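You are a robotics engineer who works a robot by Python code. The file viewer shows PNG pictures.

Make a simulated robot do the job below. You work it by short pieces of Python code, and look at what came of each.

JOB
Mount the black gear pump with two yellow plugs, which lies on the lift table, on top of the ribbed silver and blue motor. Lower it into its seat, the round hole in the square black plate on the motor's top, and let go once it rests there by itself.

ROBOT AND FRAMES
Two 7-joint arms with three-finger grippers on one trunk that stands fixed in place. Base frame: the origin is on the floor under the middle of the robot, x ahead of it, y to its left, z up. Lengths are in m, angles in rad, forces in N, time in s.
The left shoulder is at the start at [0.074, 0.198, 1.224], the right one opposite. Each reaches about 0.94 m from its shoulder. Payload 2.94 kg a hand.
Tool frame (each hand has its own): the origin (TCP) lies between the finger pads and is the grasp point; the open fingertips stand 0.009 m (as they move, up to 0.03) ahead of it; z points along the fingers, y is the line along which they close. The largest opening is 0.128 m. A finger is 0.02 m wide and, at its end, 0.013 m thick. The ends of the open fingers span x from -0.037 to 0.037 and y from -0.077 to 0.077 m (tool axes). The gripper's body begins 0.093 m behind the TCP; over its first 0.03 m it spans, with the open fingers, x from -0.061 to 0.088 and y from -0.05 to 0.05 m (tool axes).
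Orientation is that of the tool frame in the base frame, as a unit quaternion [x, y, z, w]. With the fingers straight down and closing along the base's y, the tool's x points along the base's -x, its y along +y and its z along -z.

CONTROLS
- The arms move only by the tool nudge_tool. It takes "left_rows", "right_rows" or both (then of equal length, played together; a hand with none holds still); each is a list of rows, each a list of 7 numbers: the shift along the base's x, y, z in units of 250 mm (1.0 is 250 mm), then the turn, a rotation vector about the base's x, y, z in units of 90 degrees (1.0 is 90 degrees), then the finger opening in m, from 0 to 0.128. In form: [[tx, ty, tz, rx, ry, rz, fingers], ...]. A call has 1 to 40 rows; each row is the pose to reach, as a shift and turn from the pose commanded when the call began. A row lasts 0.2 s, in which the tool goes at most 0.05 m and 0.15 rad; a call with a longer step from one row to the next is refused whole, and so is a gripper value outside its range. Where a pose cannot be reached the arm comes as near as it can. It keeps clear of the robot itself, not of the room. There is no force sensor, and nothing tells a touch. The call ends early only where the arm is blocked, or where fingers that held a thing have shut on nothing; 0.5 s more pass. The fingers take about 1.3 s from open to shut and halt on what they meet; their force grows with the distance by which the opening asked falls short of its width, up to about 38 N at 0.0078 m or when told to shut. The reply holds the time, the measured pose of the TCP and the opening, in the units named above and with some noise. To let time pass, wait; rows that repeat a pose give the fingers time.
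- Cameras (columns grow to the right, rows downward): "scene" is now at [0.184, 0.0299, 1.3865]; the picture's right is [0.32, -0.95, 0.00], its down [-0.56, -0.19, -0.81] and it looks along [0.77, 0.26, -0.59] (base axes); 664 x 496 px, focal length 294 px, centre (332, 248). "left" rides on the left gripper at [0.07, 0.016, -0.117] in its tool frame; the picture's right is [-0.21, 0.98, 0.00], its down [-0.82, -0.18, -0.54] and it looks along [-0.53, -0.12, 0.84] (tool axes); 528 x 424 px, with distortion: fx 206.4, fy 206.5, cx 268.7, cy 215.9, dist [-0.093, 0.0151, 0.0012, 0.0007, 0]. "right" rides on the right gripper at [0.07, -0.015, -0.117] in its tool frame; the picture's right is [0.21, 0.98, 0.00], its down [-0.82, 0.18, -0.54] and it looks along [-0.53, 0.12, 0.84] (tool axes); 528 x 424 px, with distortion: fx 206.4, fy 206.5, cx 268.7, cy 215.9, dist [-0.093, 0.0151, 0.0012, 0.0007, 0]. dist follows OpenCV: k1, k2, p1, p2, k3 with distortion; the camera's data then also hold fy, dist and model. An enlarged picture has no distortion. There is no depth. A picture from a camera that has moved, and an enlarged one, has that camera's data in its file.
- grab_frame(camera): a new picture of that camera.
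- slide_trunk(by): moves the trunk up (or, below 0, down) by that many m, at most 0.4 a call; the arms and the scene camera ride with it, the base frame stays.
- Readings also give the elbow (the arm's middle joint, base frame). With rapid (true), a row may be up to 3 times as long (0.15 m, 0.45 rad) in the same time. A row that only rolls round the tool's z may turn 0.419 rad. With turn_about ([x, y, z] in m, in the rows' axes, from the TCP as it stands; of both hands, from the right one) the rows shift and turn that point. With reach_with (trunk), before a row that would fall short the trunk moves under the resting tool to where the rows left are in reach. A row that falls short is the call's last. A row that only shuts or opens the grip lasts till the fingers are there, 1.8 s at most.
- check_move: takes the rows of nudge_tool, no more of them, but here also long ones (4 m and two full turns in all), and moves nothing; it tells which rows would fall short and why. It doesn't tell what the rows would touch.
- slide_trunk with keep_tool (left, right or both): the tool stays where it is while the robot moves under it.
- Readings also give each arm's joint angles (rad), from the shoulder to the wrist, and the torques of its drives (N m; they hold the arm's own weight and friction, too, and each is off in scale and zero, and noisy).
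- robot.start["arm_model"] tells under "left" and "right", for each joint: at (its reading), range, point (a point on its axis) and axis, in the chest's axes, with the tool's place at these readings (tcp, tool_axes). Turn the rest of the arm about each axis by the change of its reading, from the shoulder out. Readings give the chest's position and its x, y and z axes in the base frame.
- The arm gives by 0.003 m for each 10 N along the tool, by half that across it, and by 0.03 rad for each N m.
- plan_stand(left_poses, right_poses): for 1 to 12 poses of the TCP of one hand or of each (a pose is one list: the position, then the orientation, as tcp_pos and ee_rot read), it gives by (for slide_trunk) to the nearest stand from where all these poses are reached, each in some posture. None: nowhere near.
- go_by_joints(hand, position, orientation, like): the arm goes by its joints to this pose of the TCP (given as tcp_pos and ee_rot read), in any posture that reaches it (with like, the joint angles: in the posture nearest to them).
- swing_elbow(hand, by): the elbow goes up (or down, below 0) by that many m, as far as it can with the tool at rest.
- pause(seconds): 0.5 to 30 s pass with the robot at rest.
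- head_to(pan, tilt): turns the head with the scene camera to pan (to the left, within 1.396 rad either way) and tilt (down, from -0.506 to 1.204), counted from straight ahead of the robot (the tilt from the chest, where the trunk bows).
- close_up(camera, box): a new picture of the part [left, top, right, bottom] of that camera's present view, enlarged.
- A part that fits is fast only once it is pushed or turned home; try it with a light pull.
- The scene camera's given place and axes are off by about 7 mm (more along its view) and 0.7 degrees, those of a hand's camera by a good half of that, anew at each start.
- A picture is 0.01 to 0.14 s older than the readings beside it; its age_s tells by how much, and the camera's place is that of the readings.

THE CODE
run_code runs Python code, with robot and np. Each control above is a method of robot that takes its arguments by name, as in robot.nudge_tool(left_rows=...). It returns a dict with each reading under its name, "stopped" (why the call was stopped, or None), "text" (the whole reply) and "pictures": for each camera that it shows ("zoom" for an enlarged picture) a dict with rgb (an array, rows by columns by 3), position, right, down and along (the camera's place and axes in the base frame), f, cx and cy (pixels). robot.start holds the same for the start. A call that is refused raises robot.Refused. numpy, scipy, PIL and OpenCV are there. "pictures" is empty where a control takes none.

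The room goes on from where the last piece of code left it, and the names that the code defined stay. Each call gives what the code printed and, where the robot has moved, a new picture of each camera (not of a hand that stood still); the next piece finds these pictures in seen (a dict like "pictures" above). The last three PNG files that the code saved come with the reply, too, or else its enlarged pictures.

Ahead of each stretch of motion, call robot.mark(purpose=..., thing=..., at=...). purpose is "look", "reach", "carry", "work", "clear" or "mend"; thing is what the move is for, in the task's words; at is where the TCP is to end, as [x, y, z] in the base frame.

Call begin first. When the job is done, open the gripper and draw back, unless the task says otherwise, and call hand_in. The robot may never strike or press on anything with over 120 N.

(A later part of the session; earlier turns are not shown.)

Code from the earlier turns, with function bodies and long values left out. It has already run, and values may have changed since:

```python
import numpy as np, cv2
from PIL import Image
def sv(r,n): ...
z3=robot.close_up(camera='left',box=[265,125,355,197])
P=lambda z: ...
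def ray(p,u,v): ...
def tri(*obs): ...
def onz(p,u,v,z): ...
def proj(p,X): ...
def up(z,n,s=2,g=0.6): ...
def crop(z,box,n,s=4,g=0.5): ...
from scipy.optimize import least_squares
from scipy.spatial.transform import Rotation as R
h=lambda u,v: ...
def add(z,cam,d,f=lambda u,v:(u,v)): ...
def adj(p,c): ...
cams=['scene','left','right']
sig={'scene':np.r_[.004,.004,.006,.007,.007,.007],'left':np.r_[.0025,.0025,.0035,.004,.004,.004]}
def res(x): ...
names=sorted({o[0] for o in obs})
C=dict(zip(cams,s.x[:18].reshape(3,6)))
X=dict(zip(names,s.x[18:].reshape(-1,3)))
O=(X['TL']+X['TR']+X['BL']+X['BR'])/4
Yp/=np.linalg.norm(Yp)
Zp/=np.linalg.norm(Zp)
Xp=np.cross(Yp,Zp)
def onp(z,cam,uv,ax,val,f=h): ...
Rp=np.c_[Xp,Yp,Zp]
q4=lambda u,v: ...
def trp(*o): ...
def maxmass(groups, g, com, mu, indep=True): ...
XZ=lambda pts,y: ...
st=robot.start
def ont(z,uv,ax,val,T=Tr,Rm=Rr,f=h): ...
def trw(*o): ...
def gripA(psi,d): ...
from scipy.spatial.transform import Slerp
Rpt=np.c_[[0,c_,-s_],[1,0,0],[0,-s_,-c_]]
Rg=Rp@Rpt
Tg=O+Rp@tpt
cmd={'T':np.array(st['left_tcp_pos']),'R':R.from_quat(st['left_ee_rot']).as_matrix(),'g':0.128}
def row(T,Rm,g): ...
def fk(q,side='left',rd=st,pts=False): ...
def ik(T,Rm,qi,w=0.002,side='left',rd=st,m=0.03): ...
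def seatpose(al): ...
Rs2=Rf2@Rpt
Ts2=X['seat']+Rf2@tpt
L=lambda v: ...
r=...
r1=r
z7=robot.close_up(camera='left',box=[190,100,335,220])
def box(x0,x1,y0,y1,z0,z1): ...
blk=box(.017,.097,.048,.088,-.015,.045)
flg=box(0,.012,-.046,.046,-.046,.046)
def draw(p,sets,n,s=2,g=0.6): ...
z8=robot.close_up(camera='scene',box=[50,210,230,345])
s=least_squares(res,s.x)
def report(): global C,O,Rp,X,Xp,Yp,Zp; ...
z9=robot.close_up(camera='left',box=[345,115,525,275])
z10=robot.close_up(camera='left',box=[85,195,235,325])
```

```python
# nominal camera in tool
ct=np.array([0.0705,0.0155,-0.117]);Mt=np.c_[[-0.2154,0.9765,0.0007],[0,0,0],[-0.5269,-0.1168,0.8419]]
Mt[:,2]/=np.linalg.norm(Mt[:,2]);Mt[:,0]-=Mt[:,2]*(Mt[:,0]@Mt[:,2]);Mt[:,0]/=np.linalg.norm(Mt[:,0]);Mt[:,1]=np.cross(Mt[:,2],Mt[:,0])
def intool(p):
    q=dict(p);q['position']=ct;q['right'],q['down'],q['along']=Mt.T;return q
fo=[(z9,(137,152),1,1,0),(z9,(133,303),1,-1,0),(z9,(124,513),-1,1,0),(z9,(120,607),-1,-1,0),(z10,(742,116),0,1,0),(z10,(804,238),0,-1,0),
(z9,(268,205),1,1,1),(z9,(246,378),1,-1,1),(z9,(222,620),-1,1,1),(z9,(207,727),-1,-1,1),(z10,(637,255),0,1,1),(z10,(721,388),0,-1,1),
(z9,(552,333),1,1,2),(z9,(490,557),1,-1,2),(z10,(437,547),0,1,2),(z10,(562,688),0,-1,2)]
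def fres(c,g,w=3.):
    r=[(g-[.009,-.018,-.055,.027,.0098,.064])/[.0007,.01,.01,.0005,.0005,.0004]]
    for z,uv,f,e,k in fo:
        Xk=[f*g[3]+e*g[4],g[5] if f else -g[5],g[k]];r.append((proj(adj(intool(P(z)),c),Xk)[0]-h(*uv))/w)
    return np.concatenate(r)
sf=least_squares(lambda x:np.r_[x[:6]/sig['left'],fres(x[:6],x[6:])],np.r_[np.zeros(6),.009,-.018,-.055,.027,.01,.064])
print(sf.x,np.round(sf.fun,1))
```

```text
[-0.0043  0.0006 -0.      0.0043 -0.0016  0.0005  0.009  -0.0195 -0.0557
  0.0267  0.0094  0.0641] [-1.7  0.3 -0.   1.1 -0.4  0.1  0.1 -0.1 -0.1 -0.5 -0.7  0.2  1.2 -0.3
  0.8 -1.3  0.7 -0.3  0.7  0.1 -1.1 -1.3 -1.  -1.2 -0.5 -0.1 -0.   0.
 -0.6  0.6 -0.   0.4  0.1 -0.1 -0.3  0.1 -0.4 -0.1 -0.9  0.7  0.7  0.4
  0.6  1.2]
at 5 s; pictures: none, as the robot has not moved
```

```python
def toolpose(p):
    M=np.c_[p['right'],p['down'],p['along']];Rm=R.from_matrix(M@Mt.T).as_matrix();return np.array(p['position'])-Rm@ct,Rm
T1,R1=toolpose(P(z7));print(T1,cmd['T'],R.from_matrix(R1@cmd['R'].T).as_rotvec(),toolpose(P(z3))[0])
so=[((1068,412),-1,-1,0),((1022,464),-1,1,0),((968,358),-1,-1,1),((929,408),-1,1,1),((943,545),1,-1,0),((897,592),1,1,0),((843,497),1,-1,1),((802,541),1,1,1),((725,428),1,-1,2),((677,480),1,1,2),((853,290),-1,-1,2),((807,343),-1,1,2)]
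def res2(x):
    g=x[-6:];c=x[:18].reshape(3,6)
    r=[res(x[:-6]),fres(c[1],g)]
    for uv,f,e,k in so: r.append((proj(adj(P(z8),c[0]),T1+R1@[f*g[3]+e*.01,g[5],g[k]])[0]-h(*uv))/3)
    return np.concatenate(r)
s=least_squares(res2,np.r_[s.x[:18+3*len(names)],sf.x[6:]]);report();print(np.round(s.fun[-24:],1))
print([onp(z7,'left',uv,1,Yv) for uv,Yv in[((724,361),.077),((733,410),.077),((745,473),.0656)]])
```

```text
[0.4697 0.437  0.9821] [0.4713 0.4368 0.9811] [-0.0018 -0.0046  0.0028] [0.3513 0.2142 1.456 ]
{'scene': array([-0.0012, -0.0019,  0.0001,  0.0023, -0.0006, -0.0116]), 'left': array([-0.0041,  0.0003, -0.0009,  0.0013, -0.0033,  0.0004]), 'right': array([ 0.0029, -0.0004, -0.0038, -0.003 ,  0.006 ,  0.0011])} 0.5560024264781384
[0.5246 0.2534 0.8605] [ 0.7563  0.65   -0.0743] [-0.6537  0.7554 -0.0449] [0.027  0.0825 0.9962]
BL [0.4991 0.2782 0.8224] [-0.0003  0.0371 -0.0365]
BR [0.548  0.2225 0.8249] [ 0.0003 -0.037  -0.0373]
TL [0.5017 0.2844 0.8952] [0.0003 0.0368 0.0365]
TR [0.5494 0.2284 0.8993] [-0.0003 -0.0368  0.0373]
bBL [0.5397 0.3816 0.8929] [0.0923 0.0855 0.0433]
bBR [0.5656 0.3518 0.8948] [0.0925 0.046  0.0434]
bFL [0.4825 0.3317 0.8989] [0.0162 0.085  0.0436]
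bFLd [0.4808 0.3271 0.8423] [ 0.0162  0.0851 -0.0132]
bFR [0.5077 0.3023 0.9012] [0.016  0.0461 0.0442]
cBL [0.575  0.3243 0.8934] [0.0818 0.0191 0.04  ]
cBR [0.6001 0.2947 0.8954] [ 0.0814 -0.0197  0.0402]
cFL [0.5638 0.3152 0.8944] [0.0673 0.0196 0.0399]
cFR [0.5884 0.2853 0.8969] [ 0.0663 -0.0192  0.0407]
h1 [0.6802 0.0087 1.1615] [-0.0637 -0.3001  0.2839]
h2 [0.7261 0.0659 1.1613] [ 0.0082 -0.2868  0.2897]
h3 [0.7829 0.02   1.1613] [ 0.0213 -0.3587  0.2874]
h4 [ 0.7374 -0.0371  1.1614] [-0.0502 -0.372   0.2816]
p1 [0.51   0.3301 0.9036] [0.0356 0.0655 0.0489]
p2 [0.5394 0.3555 0.9004] [0.0747 0.0657 0.0486]
sF [0.6012 0.2688 0.8766] [ 0.0668 -0.0392  0.0194]
seat [0.7315 0.0142 1.1614] [-0.0213 -0.3295  0.2856]
t1 [0.7152 0.2497 0.8129] [ 0.1453 -0.1252 -0.0425]
t2 [0.6979 0.2316 0.8126] [ 0.1205 -0.1277 -0.0448]
tip [0.509  0.2401 0.8613] [-0.0205  0.0001 -0.0007]
[-0.1  0.5 -0.3 -0.1  1.3  1.  -0.2  1.  -0.3 -0.2 -0.3 -0.1  0.7  0.
 -0.4  0.8 -0.8  1.1 -0.9  0.9  0.   1.  -0.6  0.8]
[array([0.0938, 0.077 , 0.0116]), array([0.0935, 0.077 , 0.0231]), array([0.0939, 0.0656, 0.0295])]
at 5 s; pictures: none, as the robot has not moved
```

```python
blk=box(.0162,.0924,.046,.085,-.0132,.0436);flg=box(0,.0116,-.0445,.0445,-.0445,.0445)
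tpt=np.array([.0543,.0655,.016])+Rpt[:,2]*(0.013-0.027)
Rg=Rp@Rpt;Tg=O+Rp@tpt;print(Tg)
def ease(n):
    u=np.arange(1,n+1)/n;return u*u*(3-2*u)
def play(poses):
    r=robot.nudge_tool(left_rows=[row(*p) for p in poses])
    if r['stopped'] is None: cmd['T'],cmd['R'],cmd['g']=np.array(poses[-1][0]),np.array(poses[-1][1]),poses[-1][2]
    print(r['stopped'],{k:r[k] for k in r if k.startswith('left') or k=='time'});return r
def line(T,Rm,g,n):
    sl=Slerp([0,1],R.from_matrix([cmd['R'],Rm]))
    return [(cmd['T']+(T-cmd['T'])*u,sl(u).as_matrix(),g) for u in ease(n)]
robot.mark(purpose='reach',thing='black gear pump with two yellow plugs',at=L(Tg))
r2=play(line(Tg,Rg,0.104,10))
z11=robot.close_up(camera='left',box=[120,60,440,320])
draw(adj(P(z11),C['left']),[(blk+flg,O,Rp,(255,0,0))],'a.png')
z12=robot.close_up(camera='scene',box=[195,275,325,372]);draw(adj(P(z12),C['scene']),[],'b.png')
T2,R2=toolpose(P(z11));print(Rg.T@(T2-Tg),R.from_matrix(Rg.T@R2).as_rotvec())
```

```text
[0.5182 0.3466 0.8804]
None {'time': 7.7, 'left_tcp_pos': [0.5183, 0.3471, 0.8811], 'left_ee_rot': [0.383, 0.862, -0.169, 0.285], 'left_opening': 0.1038, 'left_joint angles': [0.26, 1.325, -0.021, 1.824, 1.735, -0.915, -0.702], 'left_joint torques': [8.69, 19.26, 11.7, 3.24, 0.5, 0.94, -0.15], 'left_elbow': [0.1091, 0.5483, 1.1227], "left joints allow a turn about the tool's z of": [2.269, -4.014]}
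[ 0.0005 -0.0012 -0.0016] [0.     0.0008 0.0013]
at 8 s; pictures: scene, left, a.png, b.png
```

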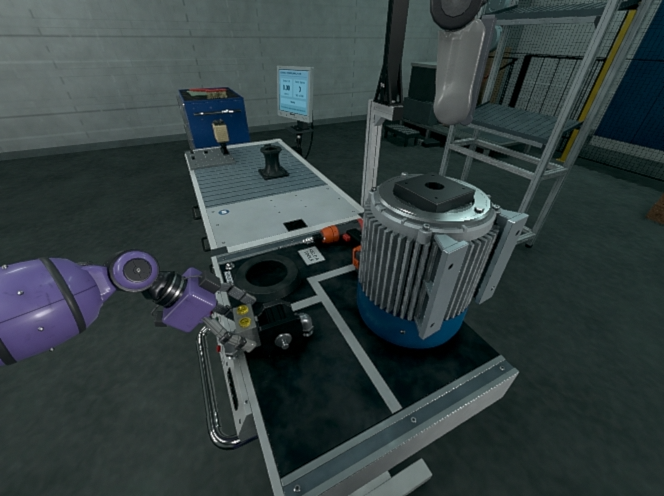

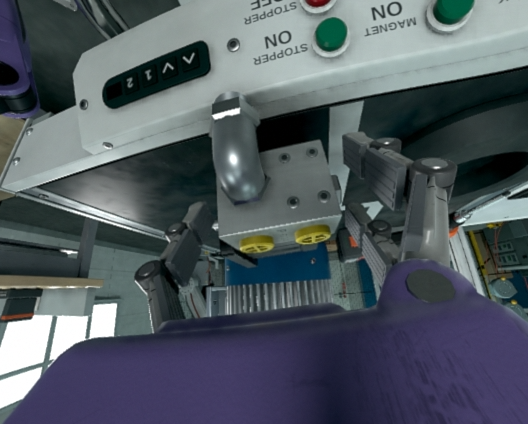

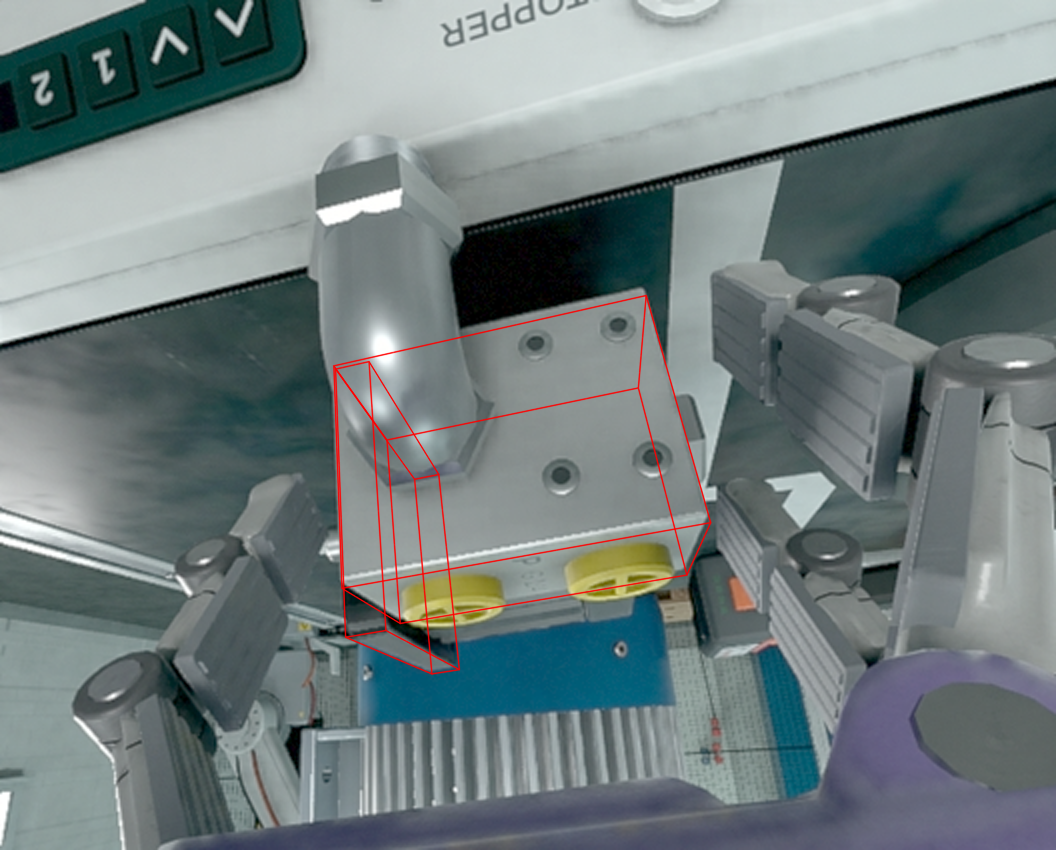

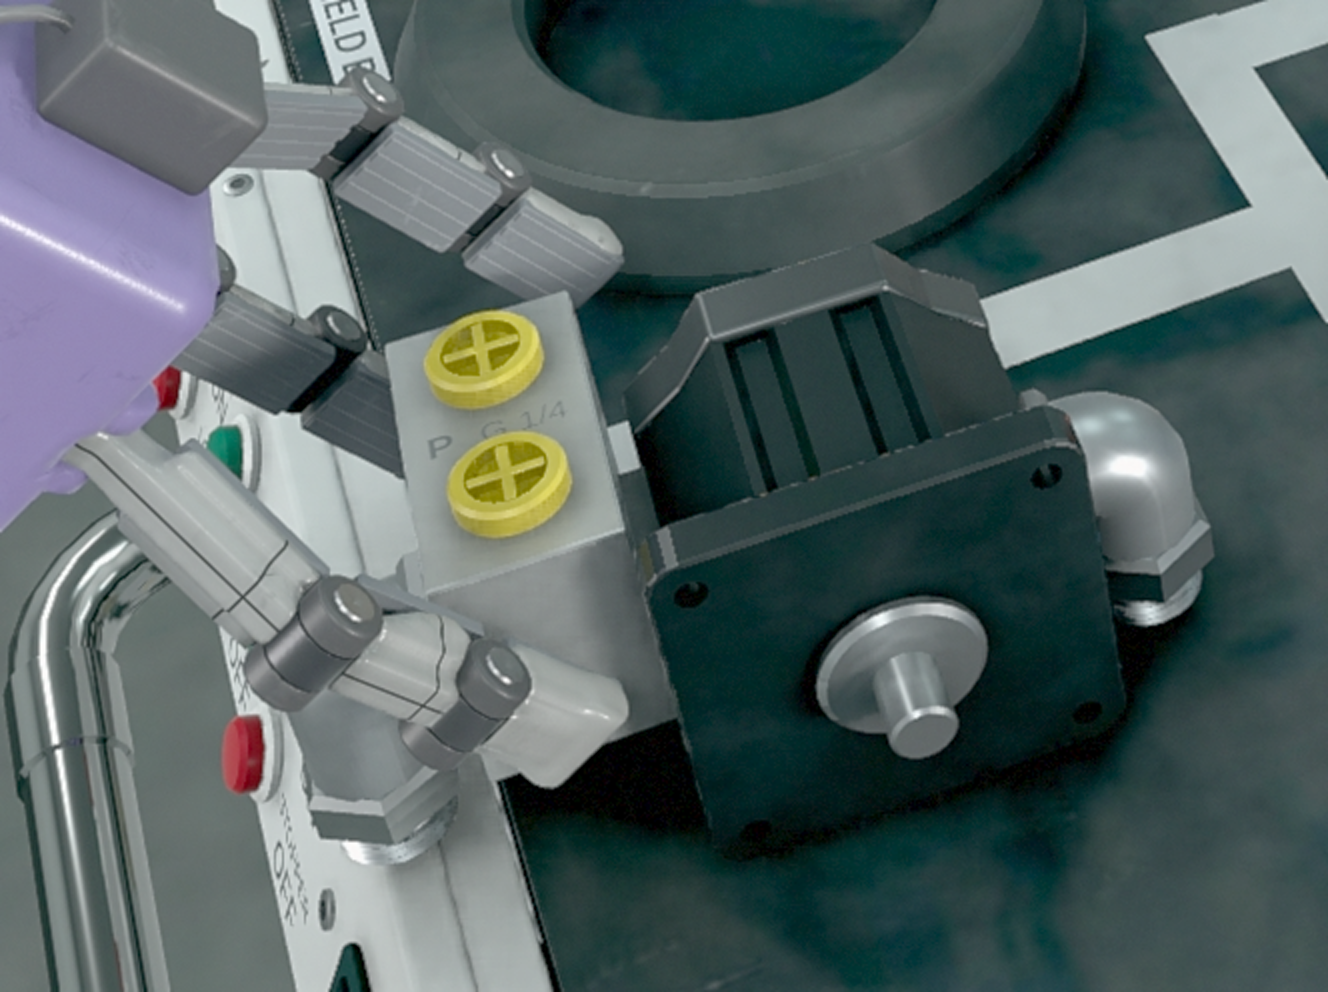

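```python
M={n:Rp.T@(X[n]-O) for n in names}
for n,uv in dict(s1=(561,299),s2=(658,276),s3=(586,443),s4=(688,420),bBLd=(692,232)).items(): M[n]=onp(z7,'left',uv,1,.0852)
def pnp(pp,d,T0,R0):
    def f(x):
        Rm=R.from_rotvec(x[3:]).as_matrix()@R0
        return np.concatenate([proj(pp,T0+x[:3]+Rm@M[k])[0]-h(*uv) for k,uv in d.items()])
    s=least_squares(f,np.zeros(6));return T0+s.x[:3],R.from_rotvec(s.x[3:]).as_matrix()@R0,s
d11=dict(s1=(535,344),s2=(618,326),s3=(561,476),s4=(653,457),bBLd=(642,289),bBL=(706,513),bFL=(341,577),p1=(454,609),p2=(620,580),bBR=(686,571))
Tq,Rq,sq=pnp(adj(intool(P(z11)),C['left']),d11,-Rpt.T@tpt,Rpt.T)
print(sq.x,sq.fun,'block centre',Tq+Rq@[.0543,.0655,.0152],'hex',Tq+Rq@[.095,.0655,.0165])
for uv,y in[((712,275),.052),((712,360),.052),((717,492),.052),((303,477),-.052)]:
    o,d=ray(adj(intool(P(z11)),C['left']),*h(*uv));print(o+d*(y-o[1])/d[1])
```

```text
[-0.0007  0.0018  0.0029 -0.0085 -0.0135 -0.0033] [ 0.3655  0.4047 -0.1682  0.352  -0.3399 -0.6823 -0.9009  0.0529  1.473
  0.3699  0.3614 -0.5012 -0.2992  0.9775 -0.3809 -0.0309  0.2038 -0.1099
 -0.2374 -0.8469] block centre [0.0007 0.0013 0.0176] hex [0.     0.042  0.0162]
[0.0356 0.052  0.02  ]
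[0.0161 0.052  0.0216]
[-0.0196  0.052   0.0202]
[ 0.0086 -0.052   0.0191]
at 8 s; pictures: none, as the robot has not moved
```

```python
Tg2=Tg+Rg@[0.0005,0.0005,0.003]
robot.mark(purpose='reach',thing='black gear pump with two yellow plugs',at=L(Tg2))
r3=play([(Tg2,Rg,0.09),(Tg2,Rg,0.0),(Tg2,Rg,0.0)])
z13=robot.close_up(camera='left',box=[120,60,440,320]);up(z13,'a.png')
z14=robot.close_up(camera='scene',box=[195,275,325,372]);up(z14,'b.png')
```

```text
None {'time': 9.0, 'left_tcp_pos': [0.5206, 0.3466, 0.8781], 'left_ee_rot': [0.383, 0.862, -0.168, 0.285], 'left_opening': 0.0766, 'left_joint angles': [0.267, 1.319, -0.03, 1.819, 1.728, -0.913, -0.702], 'left_joint torques': [8.05, 18.52, 10.95, 3.74, 0.82, 0.31, -0.2], 'left_elbow': [0.1116, 0.5444, 1.1203], "left joints allow a turn about the tool's z of": [2.269, -4.014]}
at 9 s; pictures: scene, left, a.png, b.png
```

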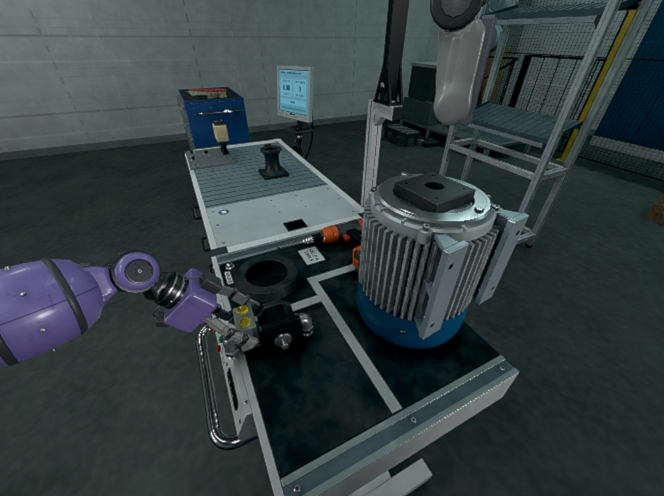

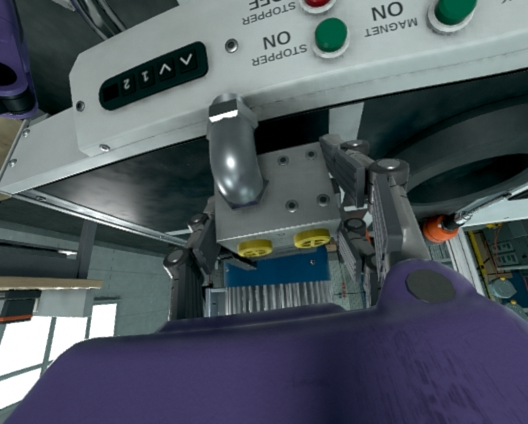

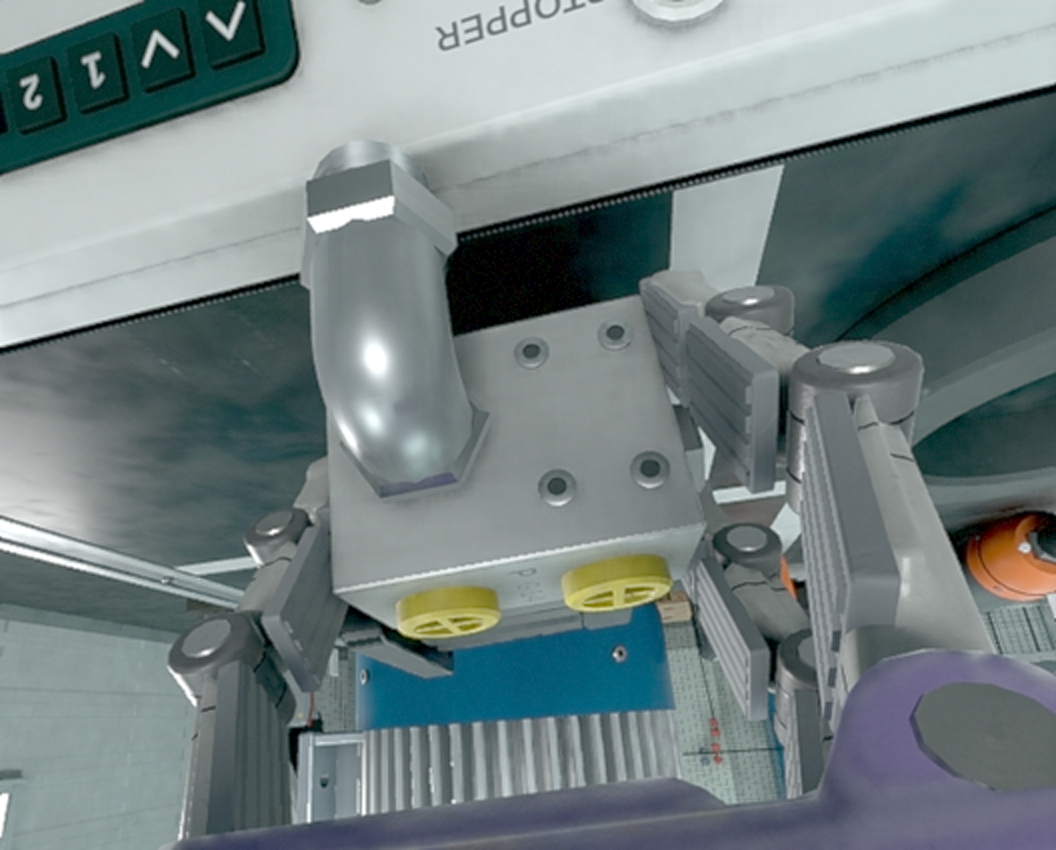

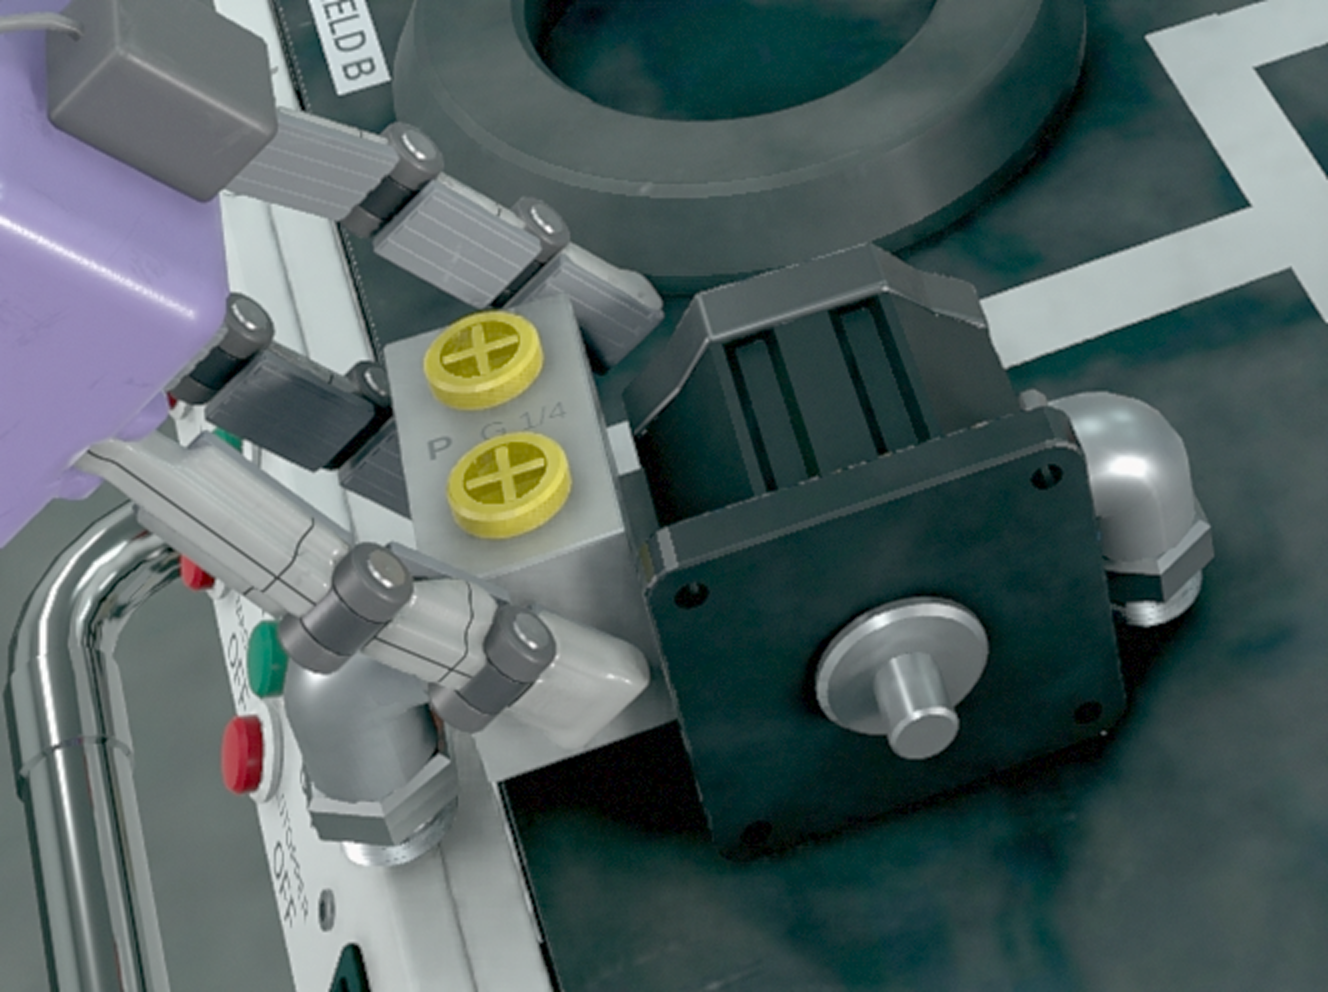

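```python
dv=(X['h2']-X['h1']+X['h3']-X['h4']);dw=(X['h3']-X['h2']+X['h4']-X['h1'])
al=(np.arctan2(dv[1],dv[0])-np.pi/2+np.arctan2(dw[1],dw[0]))/2
Rf=seatpose(al);Rs=Rf@Rpt;Ts=X['seat']+Rf@tpt;print(np.degrees(al),Ts)
robot.mark(purpose='carry',thing='black gear pump with two yellow plugs',at=L(Ts))
r4=play(line(Tg2+[0,0,0.03],Rg,0.0,4))
z15=robot.close_up(camera='left',box=[120,60,440,320]);up(z15,'a.png')
z16=robot.close_up(camera='scene',box=[195,265,325,362]);up(z16,'b.png')
```

```text
-38.7445465002171 [0.7564 0.0888 1.2157]
None {'time': 10.4, 'left_tcp_pos': [0.5192, 0.3485, 0.9079], 'left_ee_rot': [0.385, 0.865, -0.164, 0.278], 'left_opening': 0.0766, 'left_joint angles': [0.251, 1.375, 0.023, 1.855, 1.756, -0.946, -0.656], 'left_joint torques': [17.08, 21.36, 19.98, 3.9, 2.15, 3.56, -0.02], 'left_elbow': [0.1129, 0.5498, 1.1416], "left joints allow a turn about the tool's z of": [2.269, -4.014]}
at 10 s; pictures: scene, left, a.png, b.png
```

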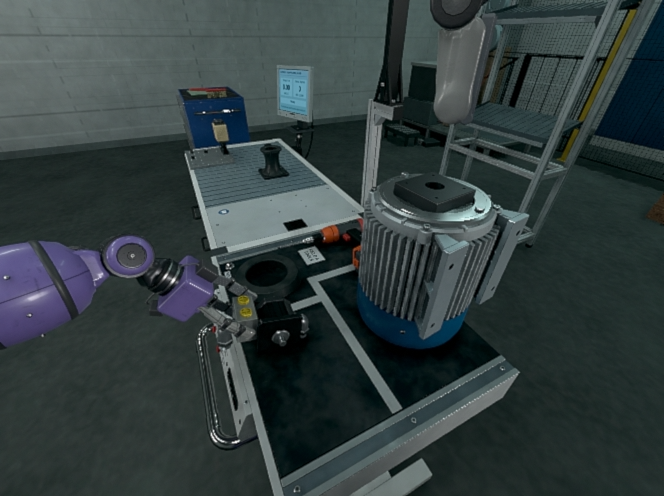

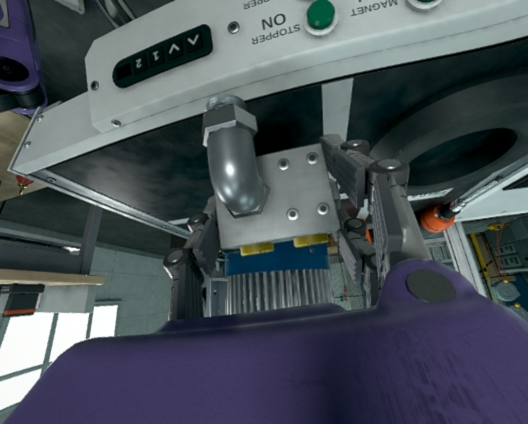

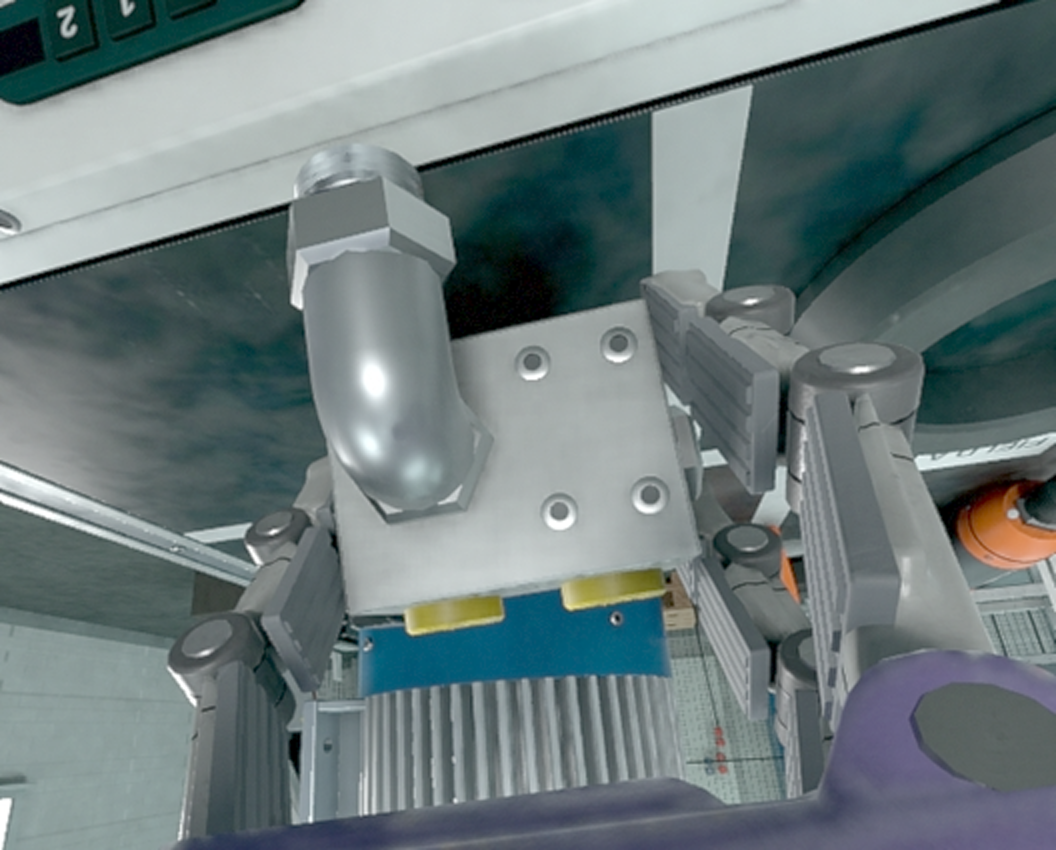

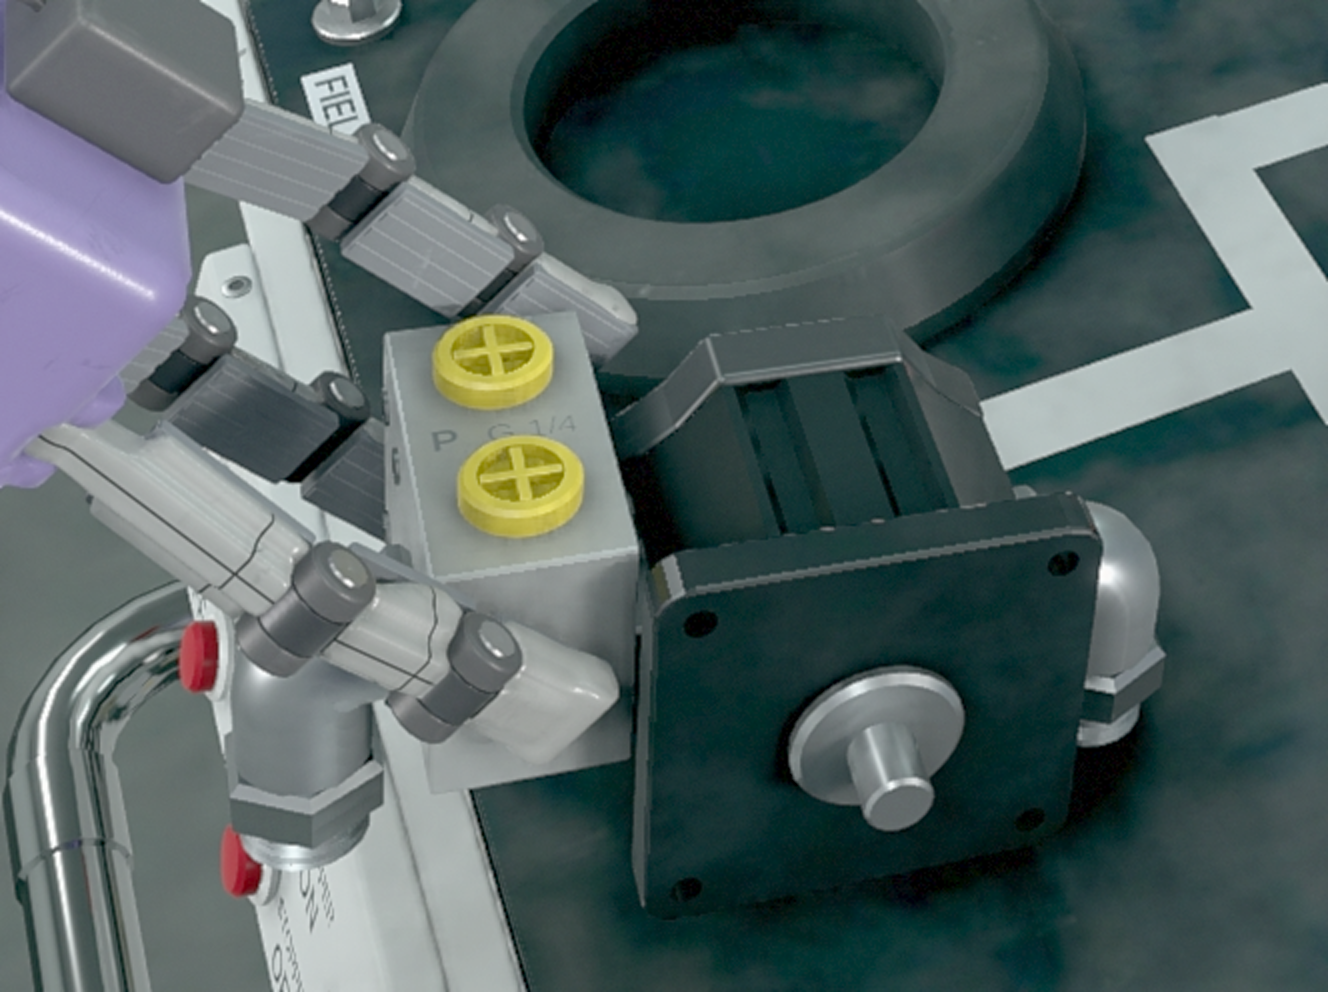

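```python
d13=dict(s1=(531,352),s2=(615,333),s3=(557,487),s4=(650,468),bBL=(703,524),bFL=(333,590),p1=(448,620),p2=(617,592))
d15=dict(s1=(532,363),s2=(618,344),s3=(559,511),s4=(650,495),bBL=(698,556),bFL=(347,616),bBLd=(643,299))
for z,d in[(z13,d13),(z15,d15)]:
    Tq,Rq,sq=pnp(adj(intool(P(z)),C['left']),d,-Rpt.T@tpt,Rpt.T);print(np.degrees(sq.x[3:]),np.abs(sq.fun).max(),Tq+Rq@[.0543,.0655,.0152])
d16=dict(TL=(701,623),TR=(1062,562),BL=(686,889),BR=(1030,819),tip=(899,802),p1=(521,474),p2=(493,354),bFL=(430,581),bFR=(636,548),bBL=(385,333),bBR=(576,311),bFLd=(435,793),cFL=(721,381),cFR=(902,357))
Tw,Rw,sw=pnp(adj(P(z16),C['scene']),d16,O,Rp);print(Tw,np.degrees(Rp.T@sw.x[3:]),np.abs(sw.fun).max())
print('low points',[Tw+Rw@p for p in[(.006,-.04,-.0445),(.038,-.062,-.05),(.08,-.02,-.04)]],[O+Rp@p for p in[(.006,.04,-.0445),(.006,-.04,-.0445),(.038,-.062,-.05),(.08,.02,-.04)]])
for rd in(r1,r2,r3,r4):
    T,Ro,Pp,Ax=fk(np.array(rd['left_joint angles']),rd=rd,pts=True)
    print(np.array(rd['left_joint torques']),np.array([np.cross(a,T-p)[2] for a,p in zip(Ax,Pp)]),Ax@Xp,np.array(rd['left_joint angles']))
z17=robot.close_up(camera='left',box=[305,120,425,270]);up(z17,'a.png')
z18=robot.close_up(camera='left',box=[155,185,255,290]);up(z18,'b.png')
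for nm,z,pts in[('closed',z15,[(642,284),(680,313),(690,322),(752,375),(748,298),(855,357)]),('open',z11,[(712,275),(768,305),(790,313),(882,368),(848,290),(1008,350)])]:
    out=[]
    for uv in pts:
        o,d=ray(adj(intool(P(z)),C['left']),*h(*uv));out.append((o+d*(.036-o[0])/d[0])[1:])
    print(nm,np.array(out))
```

```text
[-0.7052 -0.3467 -0.1806] 0.7895960268012914 [0.0002 0.0001 0.0148]
[ 1.1179 14.7727  1.2185] 1.280685564888131 [-0.0002 -0.0011  0.0162]
[0.5216 0.2563 0.8738] [12.6265 -0.1946  0.2992] 1.5363176833531895
low points [array([0.5442, 0.234 , 0.8227]), array([0.5814, 0.2389, 0.8112]), array([0.5879, 0.2971, 0.8254])] [array([0.5018, 0.2838, 0.8139]), array([0.5541, 0.2234, 0.8175]), array([0.5925, 0.2271, 0.8106]), array([0.5709, 0.3172, 0.8138])]
[ 5.27 18.02 12.13  1.4   0.64  0.62 -0.22] [0.3507 0.1931 0.4318 0.0699 0.1109 0.0858 0.    ] [-0.6958  0.7078 -0.5511 -0.0377 -0.6896 -0.6597 -0.0104] [-0.101  1.368  0.513  1.796  1.944 -1.148 -0.853]
[ 8.69 19.26 11.7   3.24  0.5   0.94 -0.15] [0.4061 0.1793 0.4296 0.1472 0.0861 0.1019 0.    ] [-0.6963  0.7051 -0.6649 -0.2614 -0.5109 -0.7652 -0.0011] [ 0.26   1.325 -0.021  1.824  1.735 -0.915 -0.702]
[ 8.05 18.52 10.95  3.74  0.82  0.31 -0.2 ] [0.4072 0.18   0.4293 0.15   0.0858 0.1019 0.    ] [-0.6964  0.7041 -0.666  -0.2676 -0.5115 -0.7646 -0.0023] [ 0.267  1.319 -0.03   1.819  1.728 -0.913 -0.702]
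[17.08 21.36 19.98  3.9   2.15  3.56 -0.02] [0.4056 0.1785 0.4336 0.1217 0.0826 0.1038 0.    ] [-0.6967  0.7061 -0.6732 -0.2035 -0.4938 -0.7935 -0.0002] [ 0.251  1.375  0.023  1.855  1.756 -0.946 -0.656]
closed [[ 0.0379  0.024 ]
 [ 0.0394 -0.0026]
 [ 0.0395 -0.0089]
 [ 0.0404 -0.0368]
 [ 0.0517 -0.0025]
 [ 0.0534 -0.0378]]
open [[ 0.0516  0.0185]
 [ 0.0529 -0.0088]
 [ 0.054  -0.0153]
 [ 0.0543 -0.0428]
 [ 0.0656 -0.01  ]
 [ 0.0678 -0.0447]]
at 10 s; pictures: a.png, b.png
```

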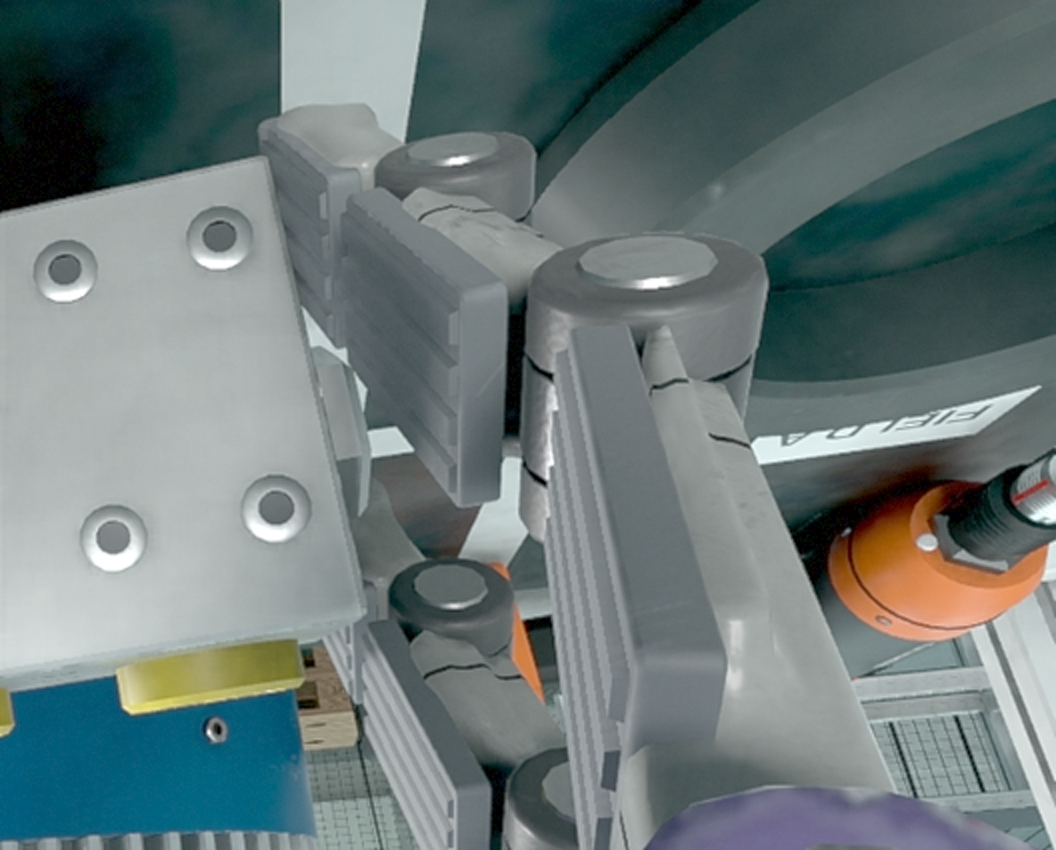

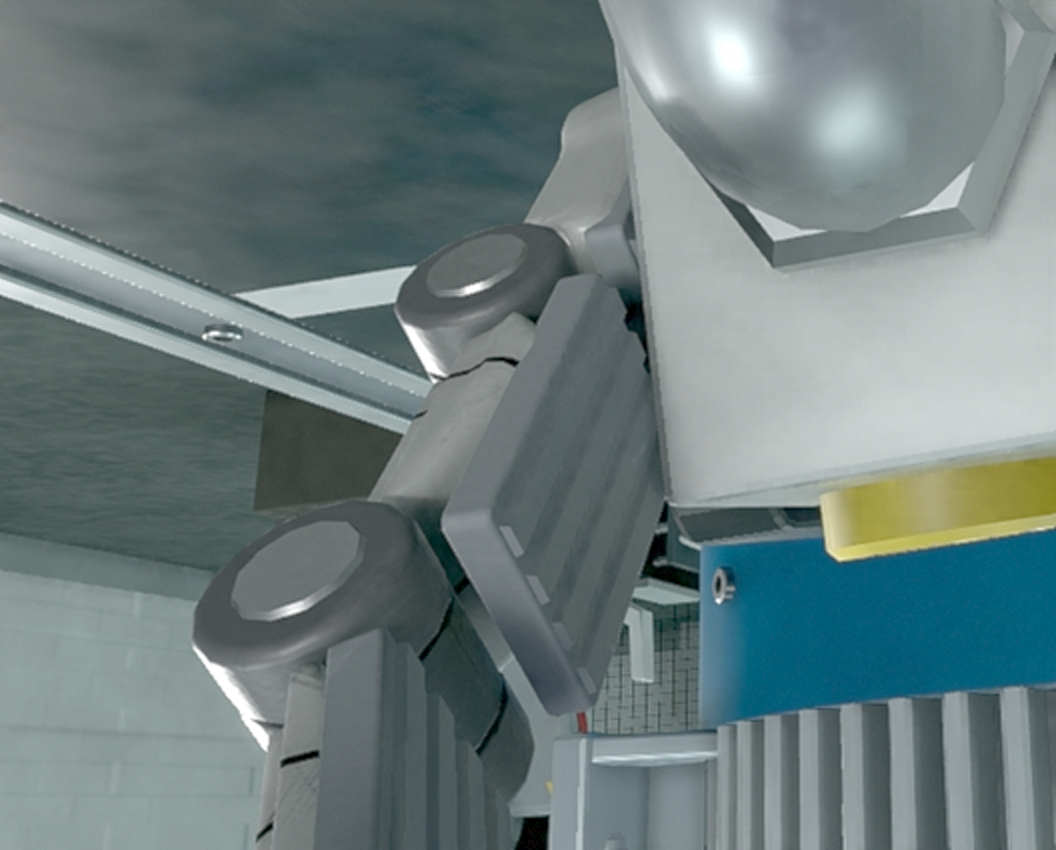

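```python
bc=np.array([.0543,.0655,.0152]);com=np.array([.044,.019,.004])
hullp=np.array([p for e in blk+flg for p in e]+[(-.0205,0,0)]+[(.082,y,z) for y in(-.039,.039) for z in(-.04,.04)]+[(x,y,z) for x in(.026,.05) for y,z in[(-.072,-.048),(-.078,-.036),(-.078,.01),(.125,-.045),(.125,.02)]])
piv=Tw+Rw@[.038,-.072,-.048];B0=Tw+Rw@bc;ax=Rw[:,0]
amax=np.radians(42);Ra=R.from_rotvec(ax*amax).as_matrix();w2=R.from_matrix(Rf@(Ra@Rw).T).as_rotvec()
B1=piv+Ra@(B0-piv);B2=np.array([.575,.325,.975])
ss=lambda u:(lambda v:v*v*(3-2*v))(np.clip(u,0,1))
N=30;poses=[];prev=(cmd['T'],cmd['R']);q=np.array(r4['left_joint angles'])
for i in range(1,N+1):
    a=amax*ss(i/12);b=ss((i-8)/(N-8))
    D1=R.from_rotvec(ax*a).as_matrix();D=R.from_rotvec(w2*b).as_matrix()@D1
    B=piv+D1@(B0-piv)+b*(B2-B1)+np.array([0,0,.012])*np.sin(np.pi*np.clip((i-7)/(N-7),0,1))**1.5
    Rq_=D@Rw;Tq_=B-Rq_@bc;g=Rq_.T@[0,0,-1.];pts=Tq_+hullp@Rq_.T
    T=B+D@(cmd['T']-B0);Rm=D@cmd['R'];poses.append((T,Rm,0.0))
    q,e=ik(T,Rm,q)
    if i%2==0: print(i,T,'tq',np.round(np.cross(com-bc,20*g),2),'low %.3f motor %.3f'%(pts[:,2].min(),np.linalg.norm(pts[:,:2]-X['seat'][:2],axis=1).min()),'step %.3f %.3f'%(np.linalg.norm(T-prev[0]),R.from_matrix(Rm@prev[1].T).magnitude()),np.round(q,1))
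    prev=(T,Rm)
print(piv,B1,np.degrees(w2))
print(robot.check_move(left_rows=[row(*p) for p in poses]+[row(np.array([.6,.3,1.25]),Rm,0.),row(Ts+[0,0,.04],Rm,0.),row(Ts,Rm,0.)])['text'])
```

```text
2 [0.5233 0.3419 0.9147] tq [ 0.85 -0.22  0.11] low 0.811 motor 0.240 step 0.007 0.040 [ 0.3  1.4 -0.   1.9  1.7 -1.  -0.6]
4 [0.5343 0.3311 0.9307] tq [ 0.79 -0.21  0.14] low 0.811 motor 0.233 step 0.012 0.076 [ 0.5  1.4 -0.1  1.9  1.7 -1.1 -0.4]
6 [0.5502 0.3146 0.9482] tq [ 0.68 -0.19  0.17] low 0.811 motor 0.224 step 0.015 0.091 [ 0.8  1.4 -0.3  1.8  1.6 -1.4 -0.3]
8 [0.5677 0.2958 0.962 ] tq [ 0.55 -0.17  0.2 ] low 0.811 motor 0.217 step 0.014 0.086 [ 1.1  1.3 -0.5  1.8  1.5 -1.6 -0.2]
10 [0.5811 0.2816 0.9719] tq [ 0.48 -0.15  0.2 ] low 0.816 motor 0.207 step 0.009 0.046 [ 1.2  1.2 -0.6  1.7  1.4 -1.7 -0.2]
12 [0.5846 0.2789 0.9782] tq [ 0.52 -0.15  0.13] low 0.824 motor 0.202 step 0.003 0.085 [ 1.2  1.2 -0.5  1.8  1.4 -1.7 -0.3]
14 [0.5814 0.2849 0.9826] tq [ 0.63 -0.14  0.  ] low 0.836 motor 0.193 step 0.004 0.132 [ 1.   1.3 -0.4  1.9  1.4 -1.5 -0.5]
16 [0.5778 0.2928 0.9859] tq [ 0.71 -0.11 -0.18] low 0.854 motor 0.187 step 0.005 0.158 [ 0.8  1.4 -0.2  1.9  1.5 -1.2 -0.8]
18 [0.5746 0.3018 0.9875] tq [ 0.73 -0.07 -0.4 ] low 0.873 motor 0.191 step 0.005 0.172 [ 0.5  1.3  0.   1.9  1.6 -1.  -1.2]
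20 [0.5724 0.3112 0.9872] tq [ 0.66  0.   -0.61] low 0.887 motor 0.190 step 0.005 0.175 [ 0.4  1.2  0.2  1.8  1.8 -1.  -1.8]
22 [0.5714 0.3201 0.9853] tq [ 0.51  0.07 -0.77] low 0.900 motor 0.198 step 0.004 0.167 [ 0.4  1.   0.3  1.6  2.  -1.2 -2.3]
24 [0.5714 0.3277 0.9825] tq [ 0.33  0.14 -0.88] low 0.906 motor 0.213 step 0.004 0.146 [ 0.6  0.9  0.3  1.4  2.1 -1.5 -2.7]
26 [0.572  0.3334 0.9794] tq [ 0.16  0.19 -0.92] low 0.904 motor 0.232 step 0.003 0.114 [ 0.7  0.9  0.3  1.1  2.2 -1.7 -2.9]
28 [0.5726 0.337  0.9767] tq [ 0.04  0.21 -0.93] low 0.902 motor 0.248 step 0.002 0.071 [ 0.8  0.7  0.5  1.   1.9 -2.  -3. ]
30 [0.5729 0.3383 0.975 ] tq [ 0.    0.22 -0.93] low 0.900 motor 0.253 step 0.001 0.015 [ 0.8  0.7  0.5  1.   1.9 -2.  -3. ]
[0.5881 0.2312 0.8114] [0.5854 0.2749 0.9572] [ -47.4021 -102.0088  -95.6643]
left hand would fall short: row 30 (row 30: joint 6, 7 at its end (1 is at the shoulder); short by 0.004 m and 0.052 rad; another posture of the arm reaches the last pose; with reach_with the robot looks for a place from which the rows are in reach)
at 10 s; pictures: scene
```

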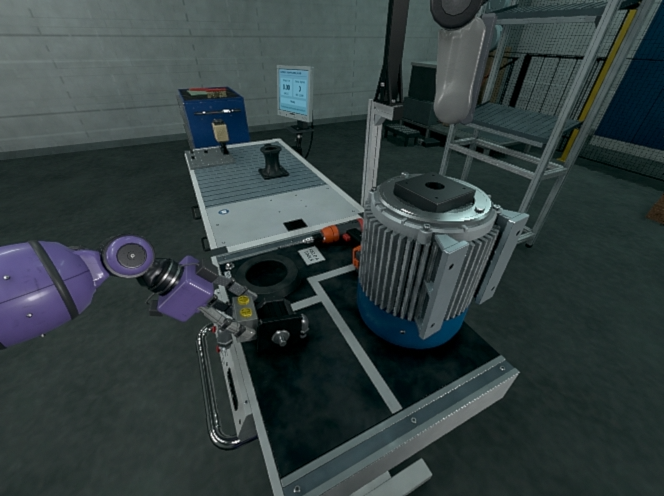

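```python
def plan(amax_deg=45,head=-45,N=26,n1=12,n0=7,B2=np.array([.565,.31,.975]),show=True):
    amax=np.radians(amax_deg);Ra=R.from_rotvec(ax*amax).as_matrix();B1=piv+Ra@(B0-piv)
    k=np.cross(ax,[0,0,1]);wt=k/np.linalg.norm(k)*np.arccos(ax[2])
    zt=(R.from_rotvec(wt).as_matrix()@Ra@cmd['R'])[:,2];dy=np.radians(head)-np.arctan2(zt[1],zt[0]);print('yaw',np.degrees(dy))
    poses=[];prev=(cmd['T'],cmd['R']);q=np.array(r4['left_joint angles'])
    for i in range(1,N+1):
        a=amax*ss(i/n1);b=ss((i-n0)/(N-n0))
        D1=R.from_rotvec(ax*a).as_matrix();D=R.from_euler('z',dy*b).as_matrix()@R.from_rotvec(wt*b).as_matrix()@D1
        B=piv+D1@(B0-piv)+b*(B2-B1)+np.array([0,0,.012])*abs(np.sin(np.pi*np.clip((i-7)/(N-7),0,1)))**1.5
        Rq_=D@Rw;Tq_=B-Rq_@bc;g=Rq_.T@[0,0,-1.];pts=Tq_+hullp@Rq_.T
        T=B+D@(cmd['T']-B0);Rm=D@cmd['R'];poses.append((T,Rm,0.0));q,e=ik(T,Rm,q)
        if i%2==0 and show: print(i,T,'tq',np.round(np.cross(com-bc,20*g),2),'low %.3f motor %.3f'%(pts[:,2].min(),np.linalg.norm(pts[:,:2]-X['seat'][:2],axis=1).min()),'step %.3f %.3f'%(np.linalg.norm(T-prev[0]),R.from_matrix(Rm@prev[1].T).magnitude()),np.round(q,1))
        prev=(T,Rm)
    return poses,q
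poses,q=plan(45,-40,30)
Dfin=Rf@Rw.T;Rs=Dfin@cmd['R'];Ts=X['seat']+Dfin@(cmd['T']-Tw);print(Ts,Rs)
sl=Slerp([0,1],R.from_matrix([poses[-1][1],Rs]))
for u in np.linspace(0,1,11): q,e=ik(poses[-1][0]+(Ts-poses[-1][0])*u,sl(u).as_matrix(),q)
print(q,e)
print(robot.check_move(left_rows=[row(*p) for p in poses]+[row(np.array([.65,.27,1.25]),sl(.6).as_matrix(),0.),row(Ts+[0,0,.04],Rs,0.),row(Ts,Rs,0.),row(Ts-.1*Rs[:,2]+[0,0,.01],Rs,0.)])['text'])
```

```text
yaw -87.41010699978855
2 [0.5236 0.3416 0.9151] tq [ 0.85 -0.22  0.11] low 0.811 motor 0.240 step 0.007 0.043 [ 0.3  1.4 -0.   1.9  1.7 -1.  -0.6]
4 [0.5354 0.3299 0.9322] tq [ 0.78 -0.21  0.14] low 0.811 motor 0.232 step 0.013 0.081 [ 0.5  1.4 -0.2  1.9  1.7 -1.1 -0.4]
6 [0.5527 0.3119 0.9505] tq [ 0.66 -0.19  0.18] low 0.811 motor 0.223 step 0.016 0.097 [ 0.8  1.4 -0.3  1.8  1.5 -1.4 -0.3]
8 [0.5715 0.2916 0.9644] tq [ 0.52 -0.16  0.2 ] low 0.811 motor 0.215 step 0.015 0.093 [ 1.1  1.3 -0.5  1.7  1.5 -1.7 -0.2]
10 [0.585  0.2756 0.974 ] tq [ 0.4  -0.13  0.16] low 0.813 motor 0.208 step 0.010 0.086 [ 1.3  1.2 -0.6  1.7  1.4 -1.8 -0.2]
12 [0.5876 0.2706 0.9798] tq [ 0.35 -0.09  0.05] low 0.815 motor 0.212 step 0.003 0.092 [ 1.3  1.2 -0.7  1.8  1.2 -1.8 -0.2]
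14 [0.5826 0.274  0.9838] tq [ 0.33 -0.05 -0.11] low 0.820 motor 0.219 step 0.004 0.118 [ 1.3  1.2 -0.7  2.   1.1 -1.7 -0.3]
16 [0.5765 0.2788 0.9869] tq [ 0.31  0.   -0.29] low 0.830 motor 0.216 step 0.004 0.136 [ 1.2  1.3 -0.7  2.1  1.  -1.6 -0.3]
18 [0.5703 0.2852 0.9884] tq [ 0.27  0.05 -0.47] low 0.846 motor 0.211 step 0.005 0.145 [ 1.   1.5 -0.7  2.3  0.7 -1.3 -0.4]
20 [0.5646 0.2926 0.9882] tq [ 0.21  0.1  -0.63] low 0.861 motor 0.202 step 0.005 0.145 [ 0.7  1.7 -0.6  2.4  0.4 -0.9 -0.2]
22 [0.5601 0.3002 0.9863] tq [ 0.15  0.15 -0.76] low 0.877 motor 0.194 step 0.004 0.136 [ 0.3  1.7 -0.4  2.3 -0.2 -0.5  0.2]
24 [0.557  0.3072 0.9834] tq [ 0.1   0.18 -0.85] low 0.891 motor 0.192 step 0.004 0.118 [ 0.   1.4 -0.   2.1 -0.5 -0.2  0.2]
26 [0.5551 0.3126 0.98  ] tq [ 0.05  0.21 -0.9 ] low 0.896 motor 0.186 step 0.003 0.092 [ 0.   1.1  0.1  2.  -0.6  0.2  0. ]
28 [0.5541 0.3162 0.9768] tq [ 0.01  0.22 -0.92] low 0.899 motor 0.186 step 0.002 0.057 [ 0.1  1.   0.1  1.9 -0.6  0.5 -0.1]
30 [0.5538 0.3174 0.975 ] tq [ 0.    0.22 -0.93] low 0.900 motor 0.187 step 0.001 0.012 [ 0.1  1.   0.2  1.8 -0.5  0.5 -0.1]
[0.7585 0.0881 1.2157] [[ 0.9989 -0.0013  0.0459]
 [ 0.0459 -0.0061 -0.9989]
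 [ 0.0016  1.     -0.006 ]]
[ 1.5556  0.8218 -0.4974  0.8025 -0.6477  1.3907  0.2208] 2.1387601256947314e-05
left hand would fall short: row 34 (row 34: the arm would meet the robot's body; short by 0.011 m and 0.0 rad; another posture of the arm reaches the last pose; with reach_with the robot looks for a place from which the rows are in reach)
at 10 s; pictures: scene
```

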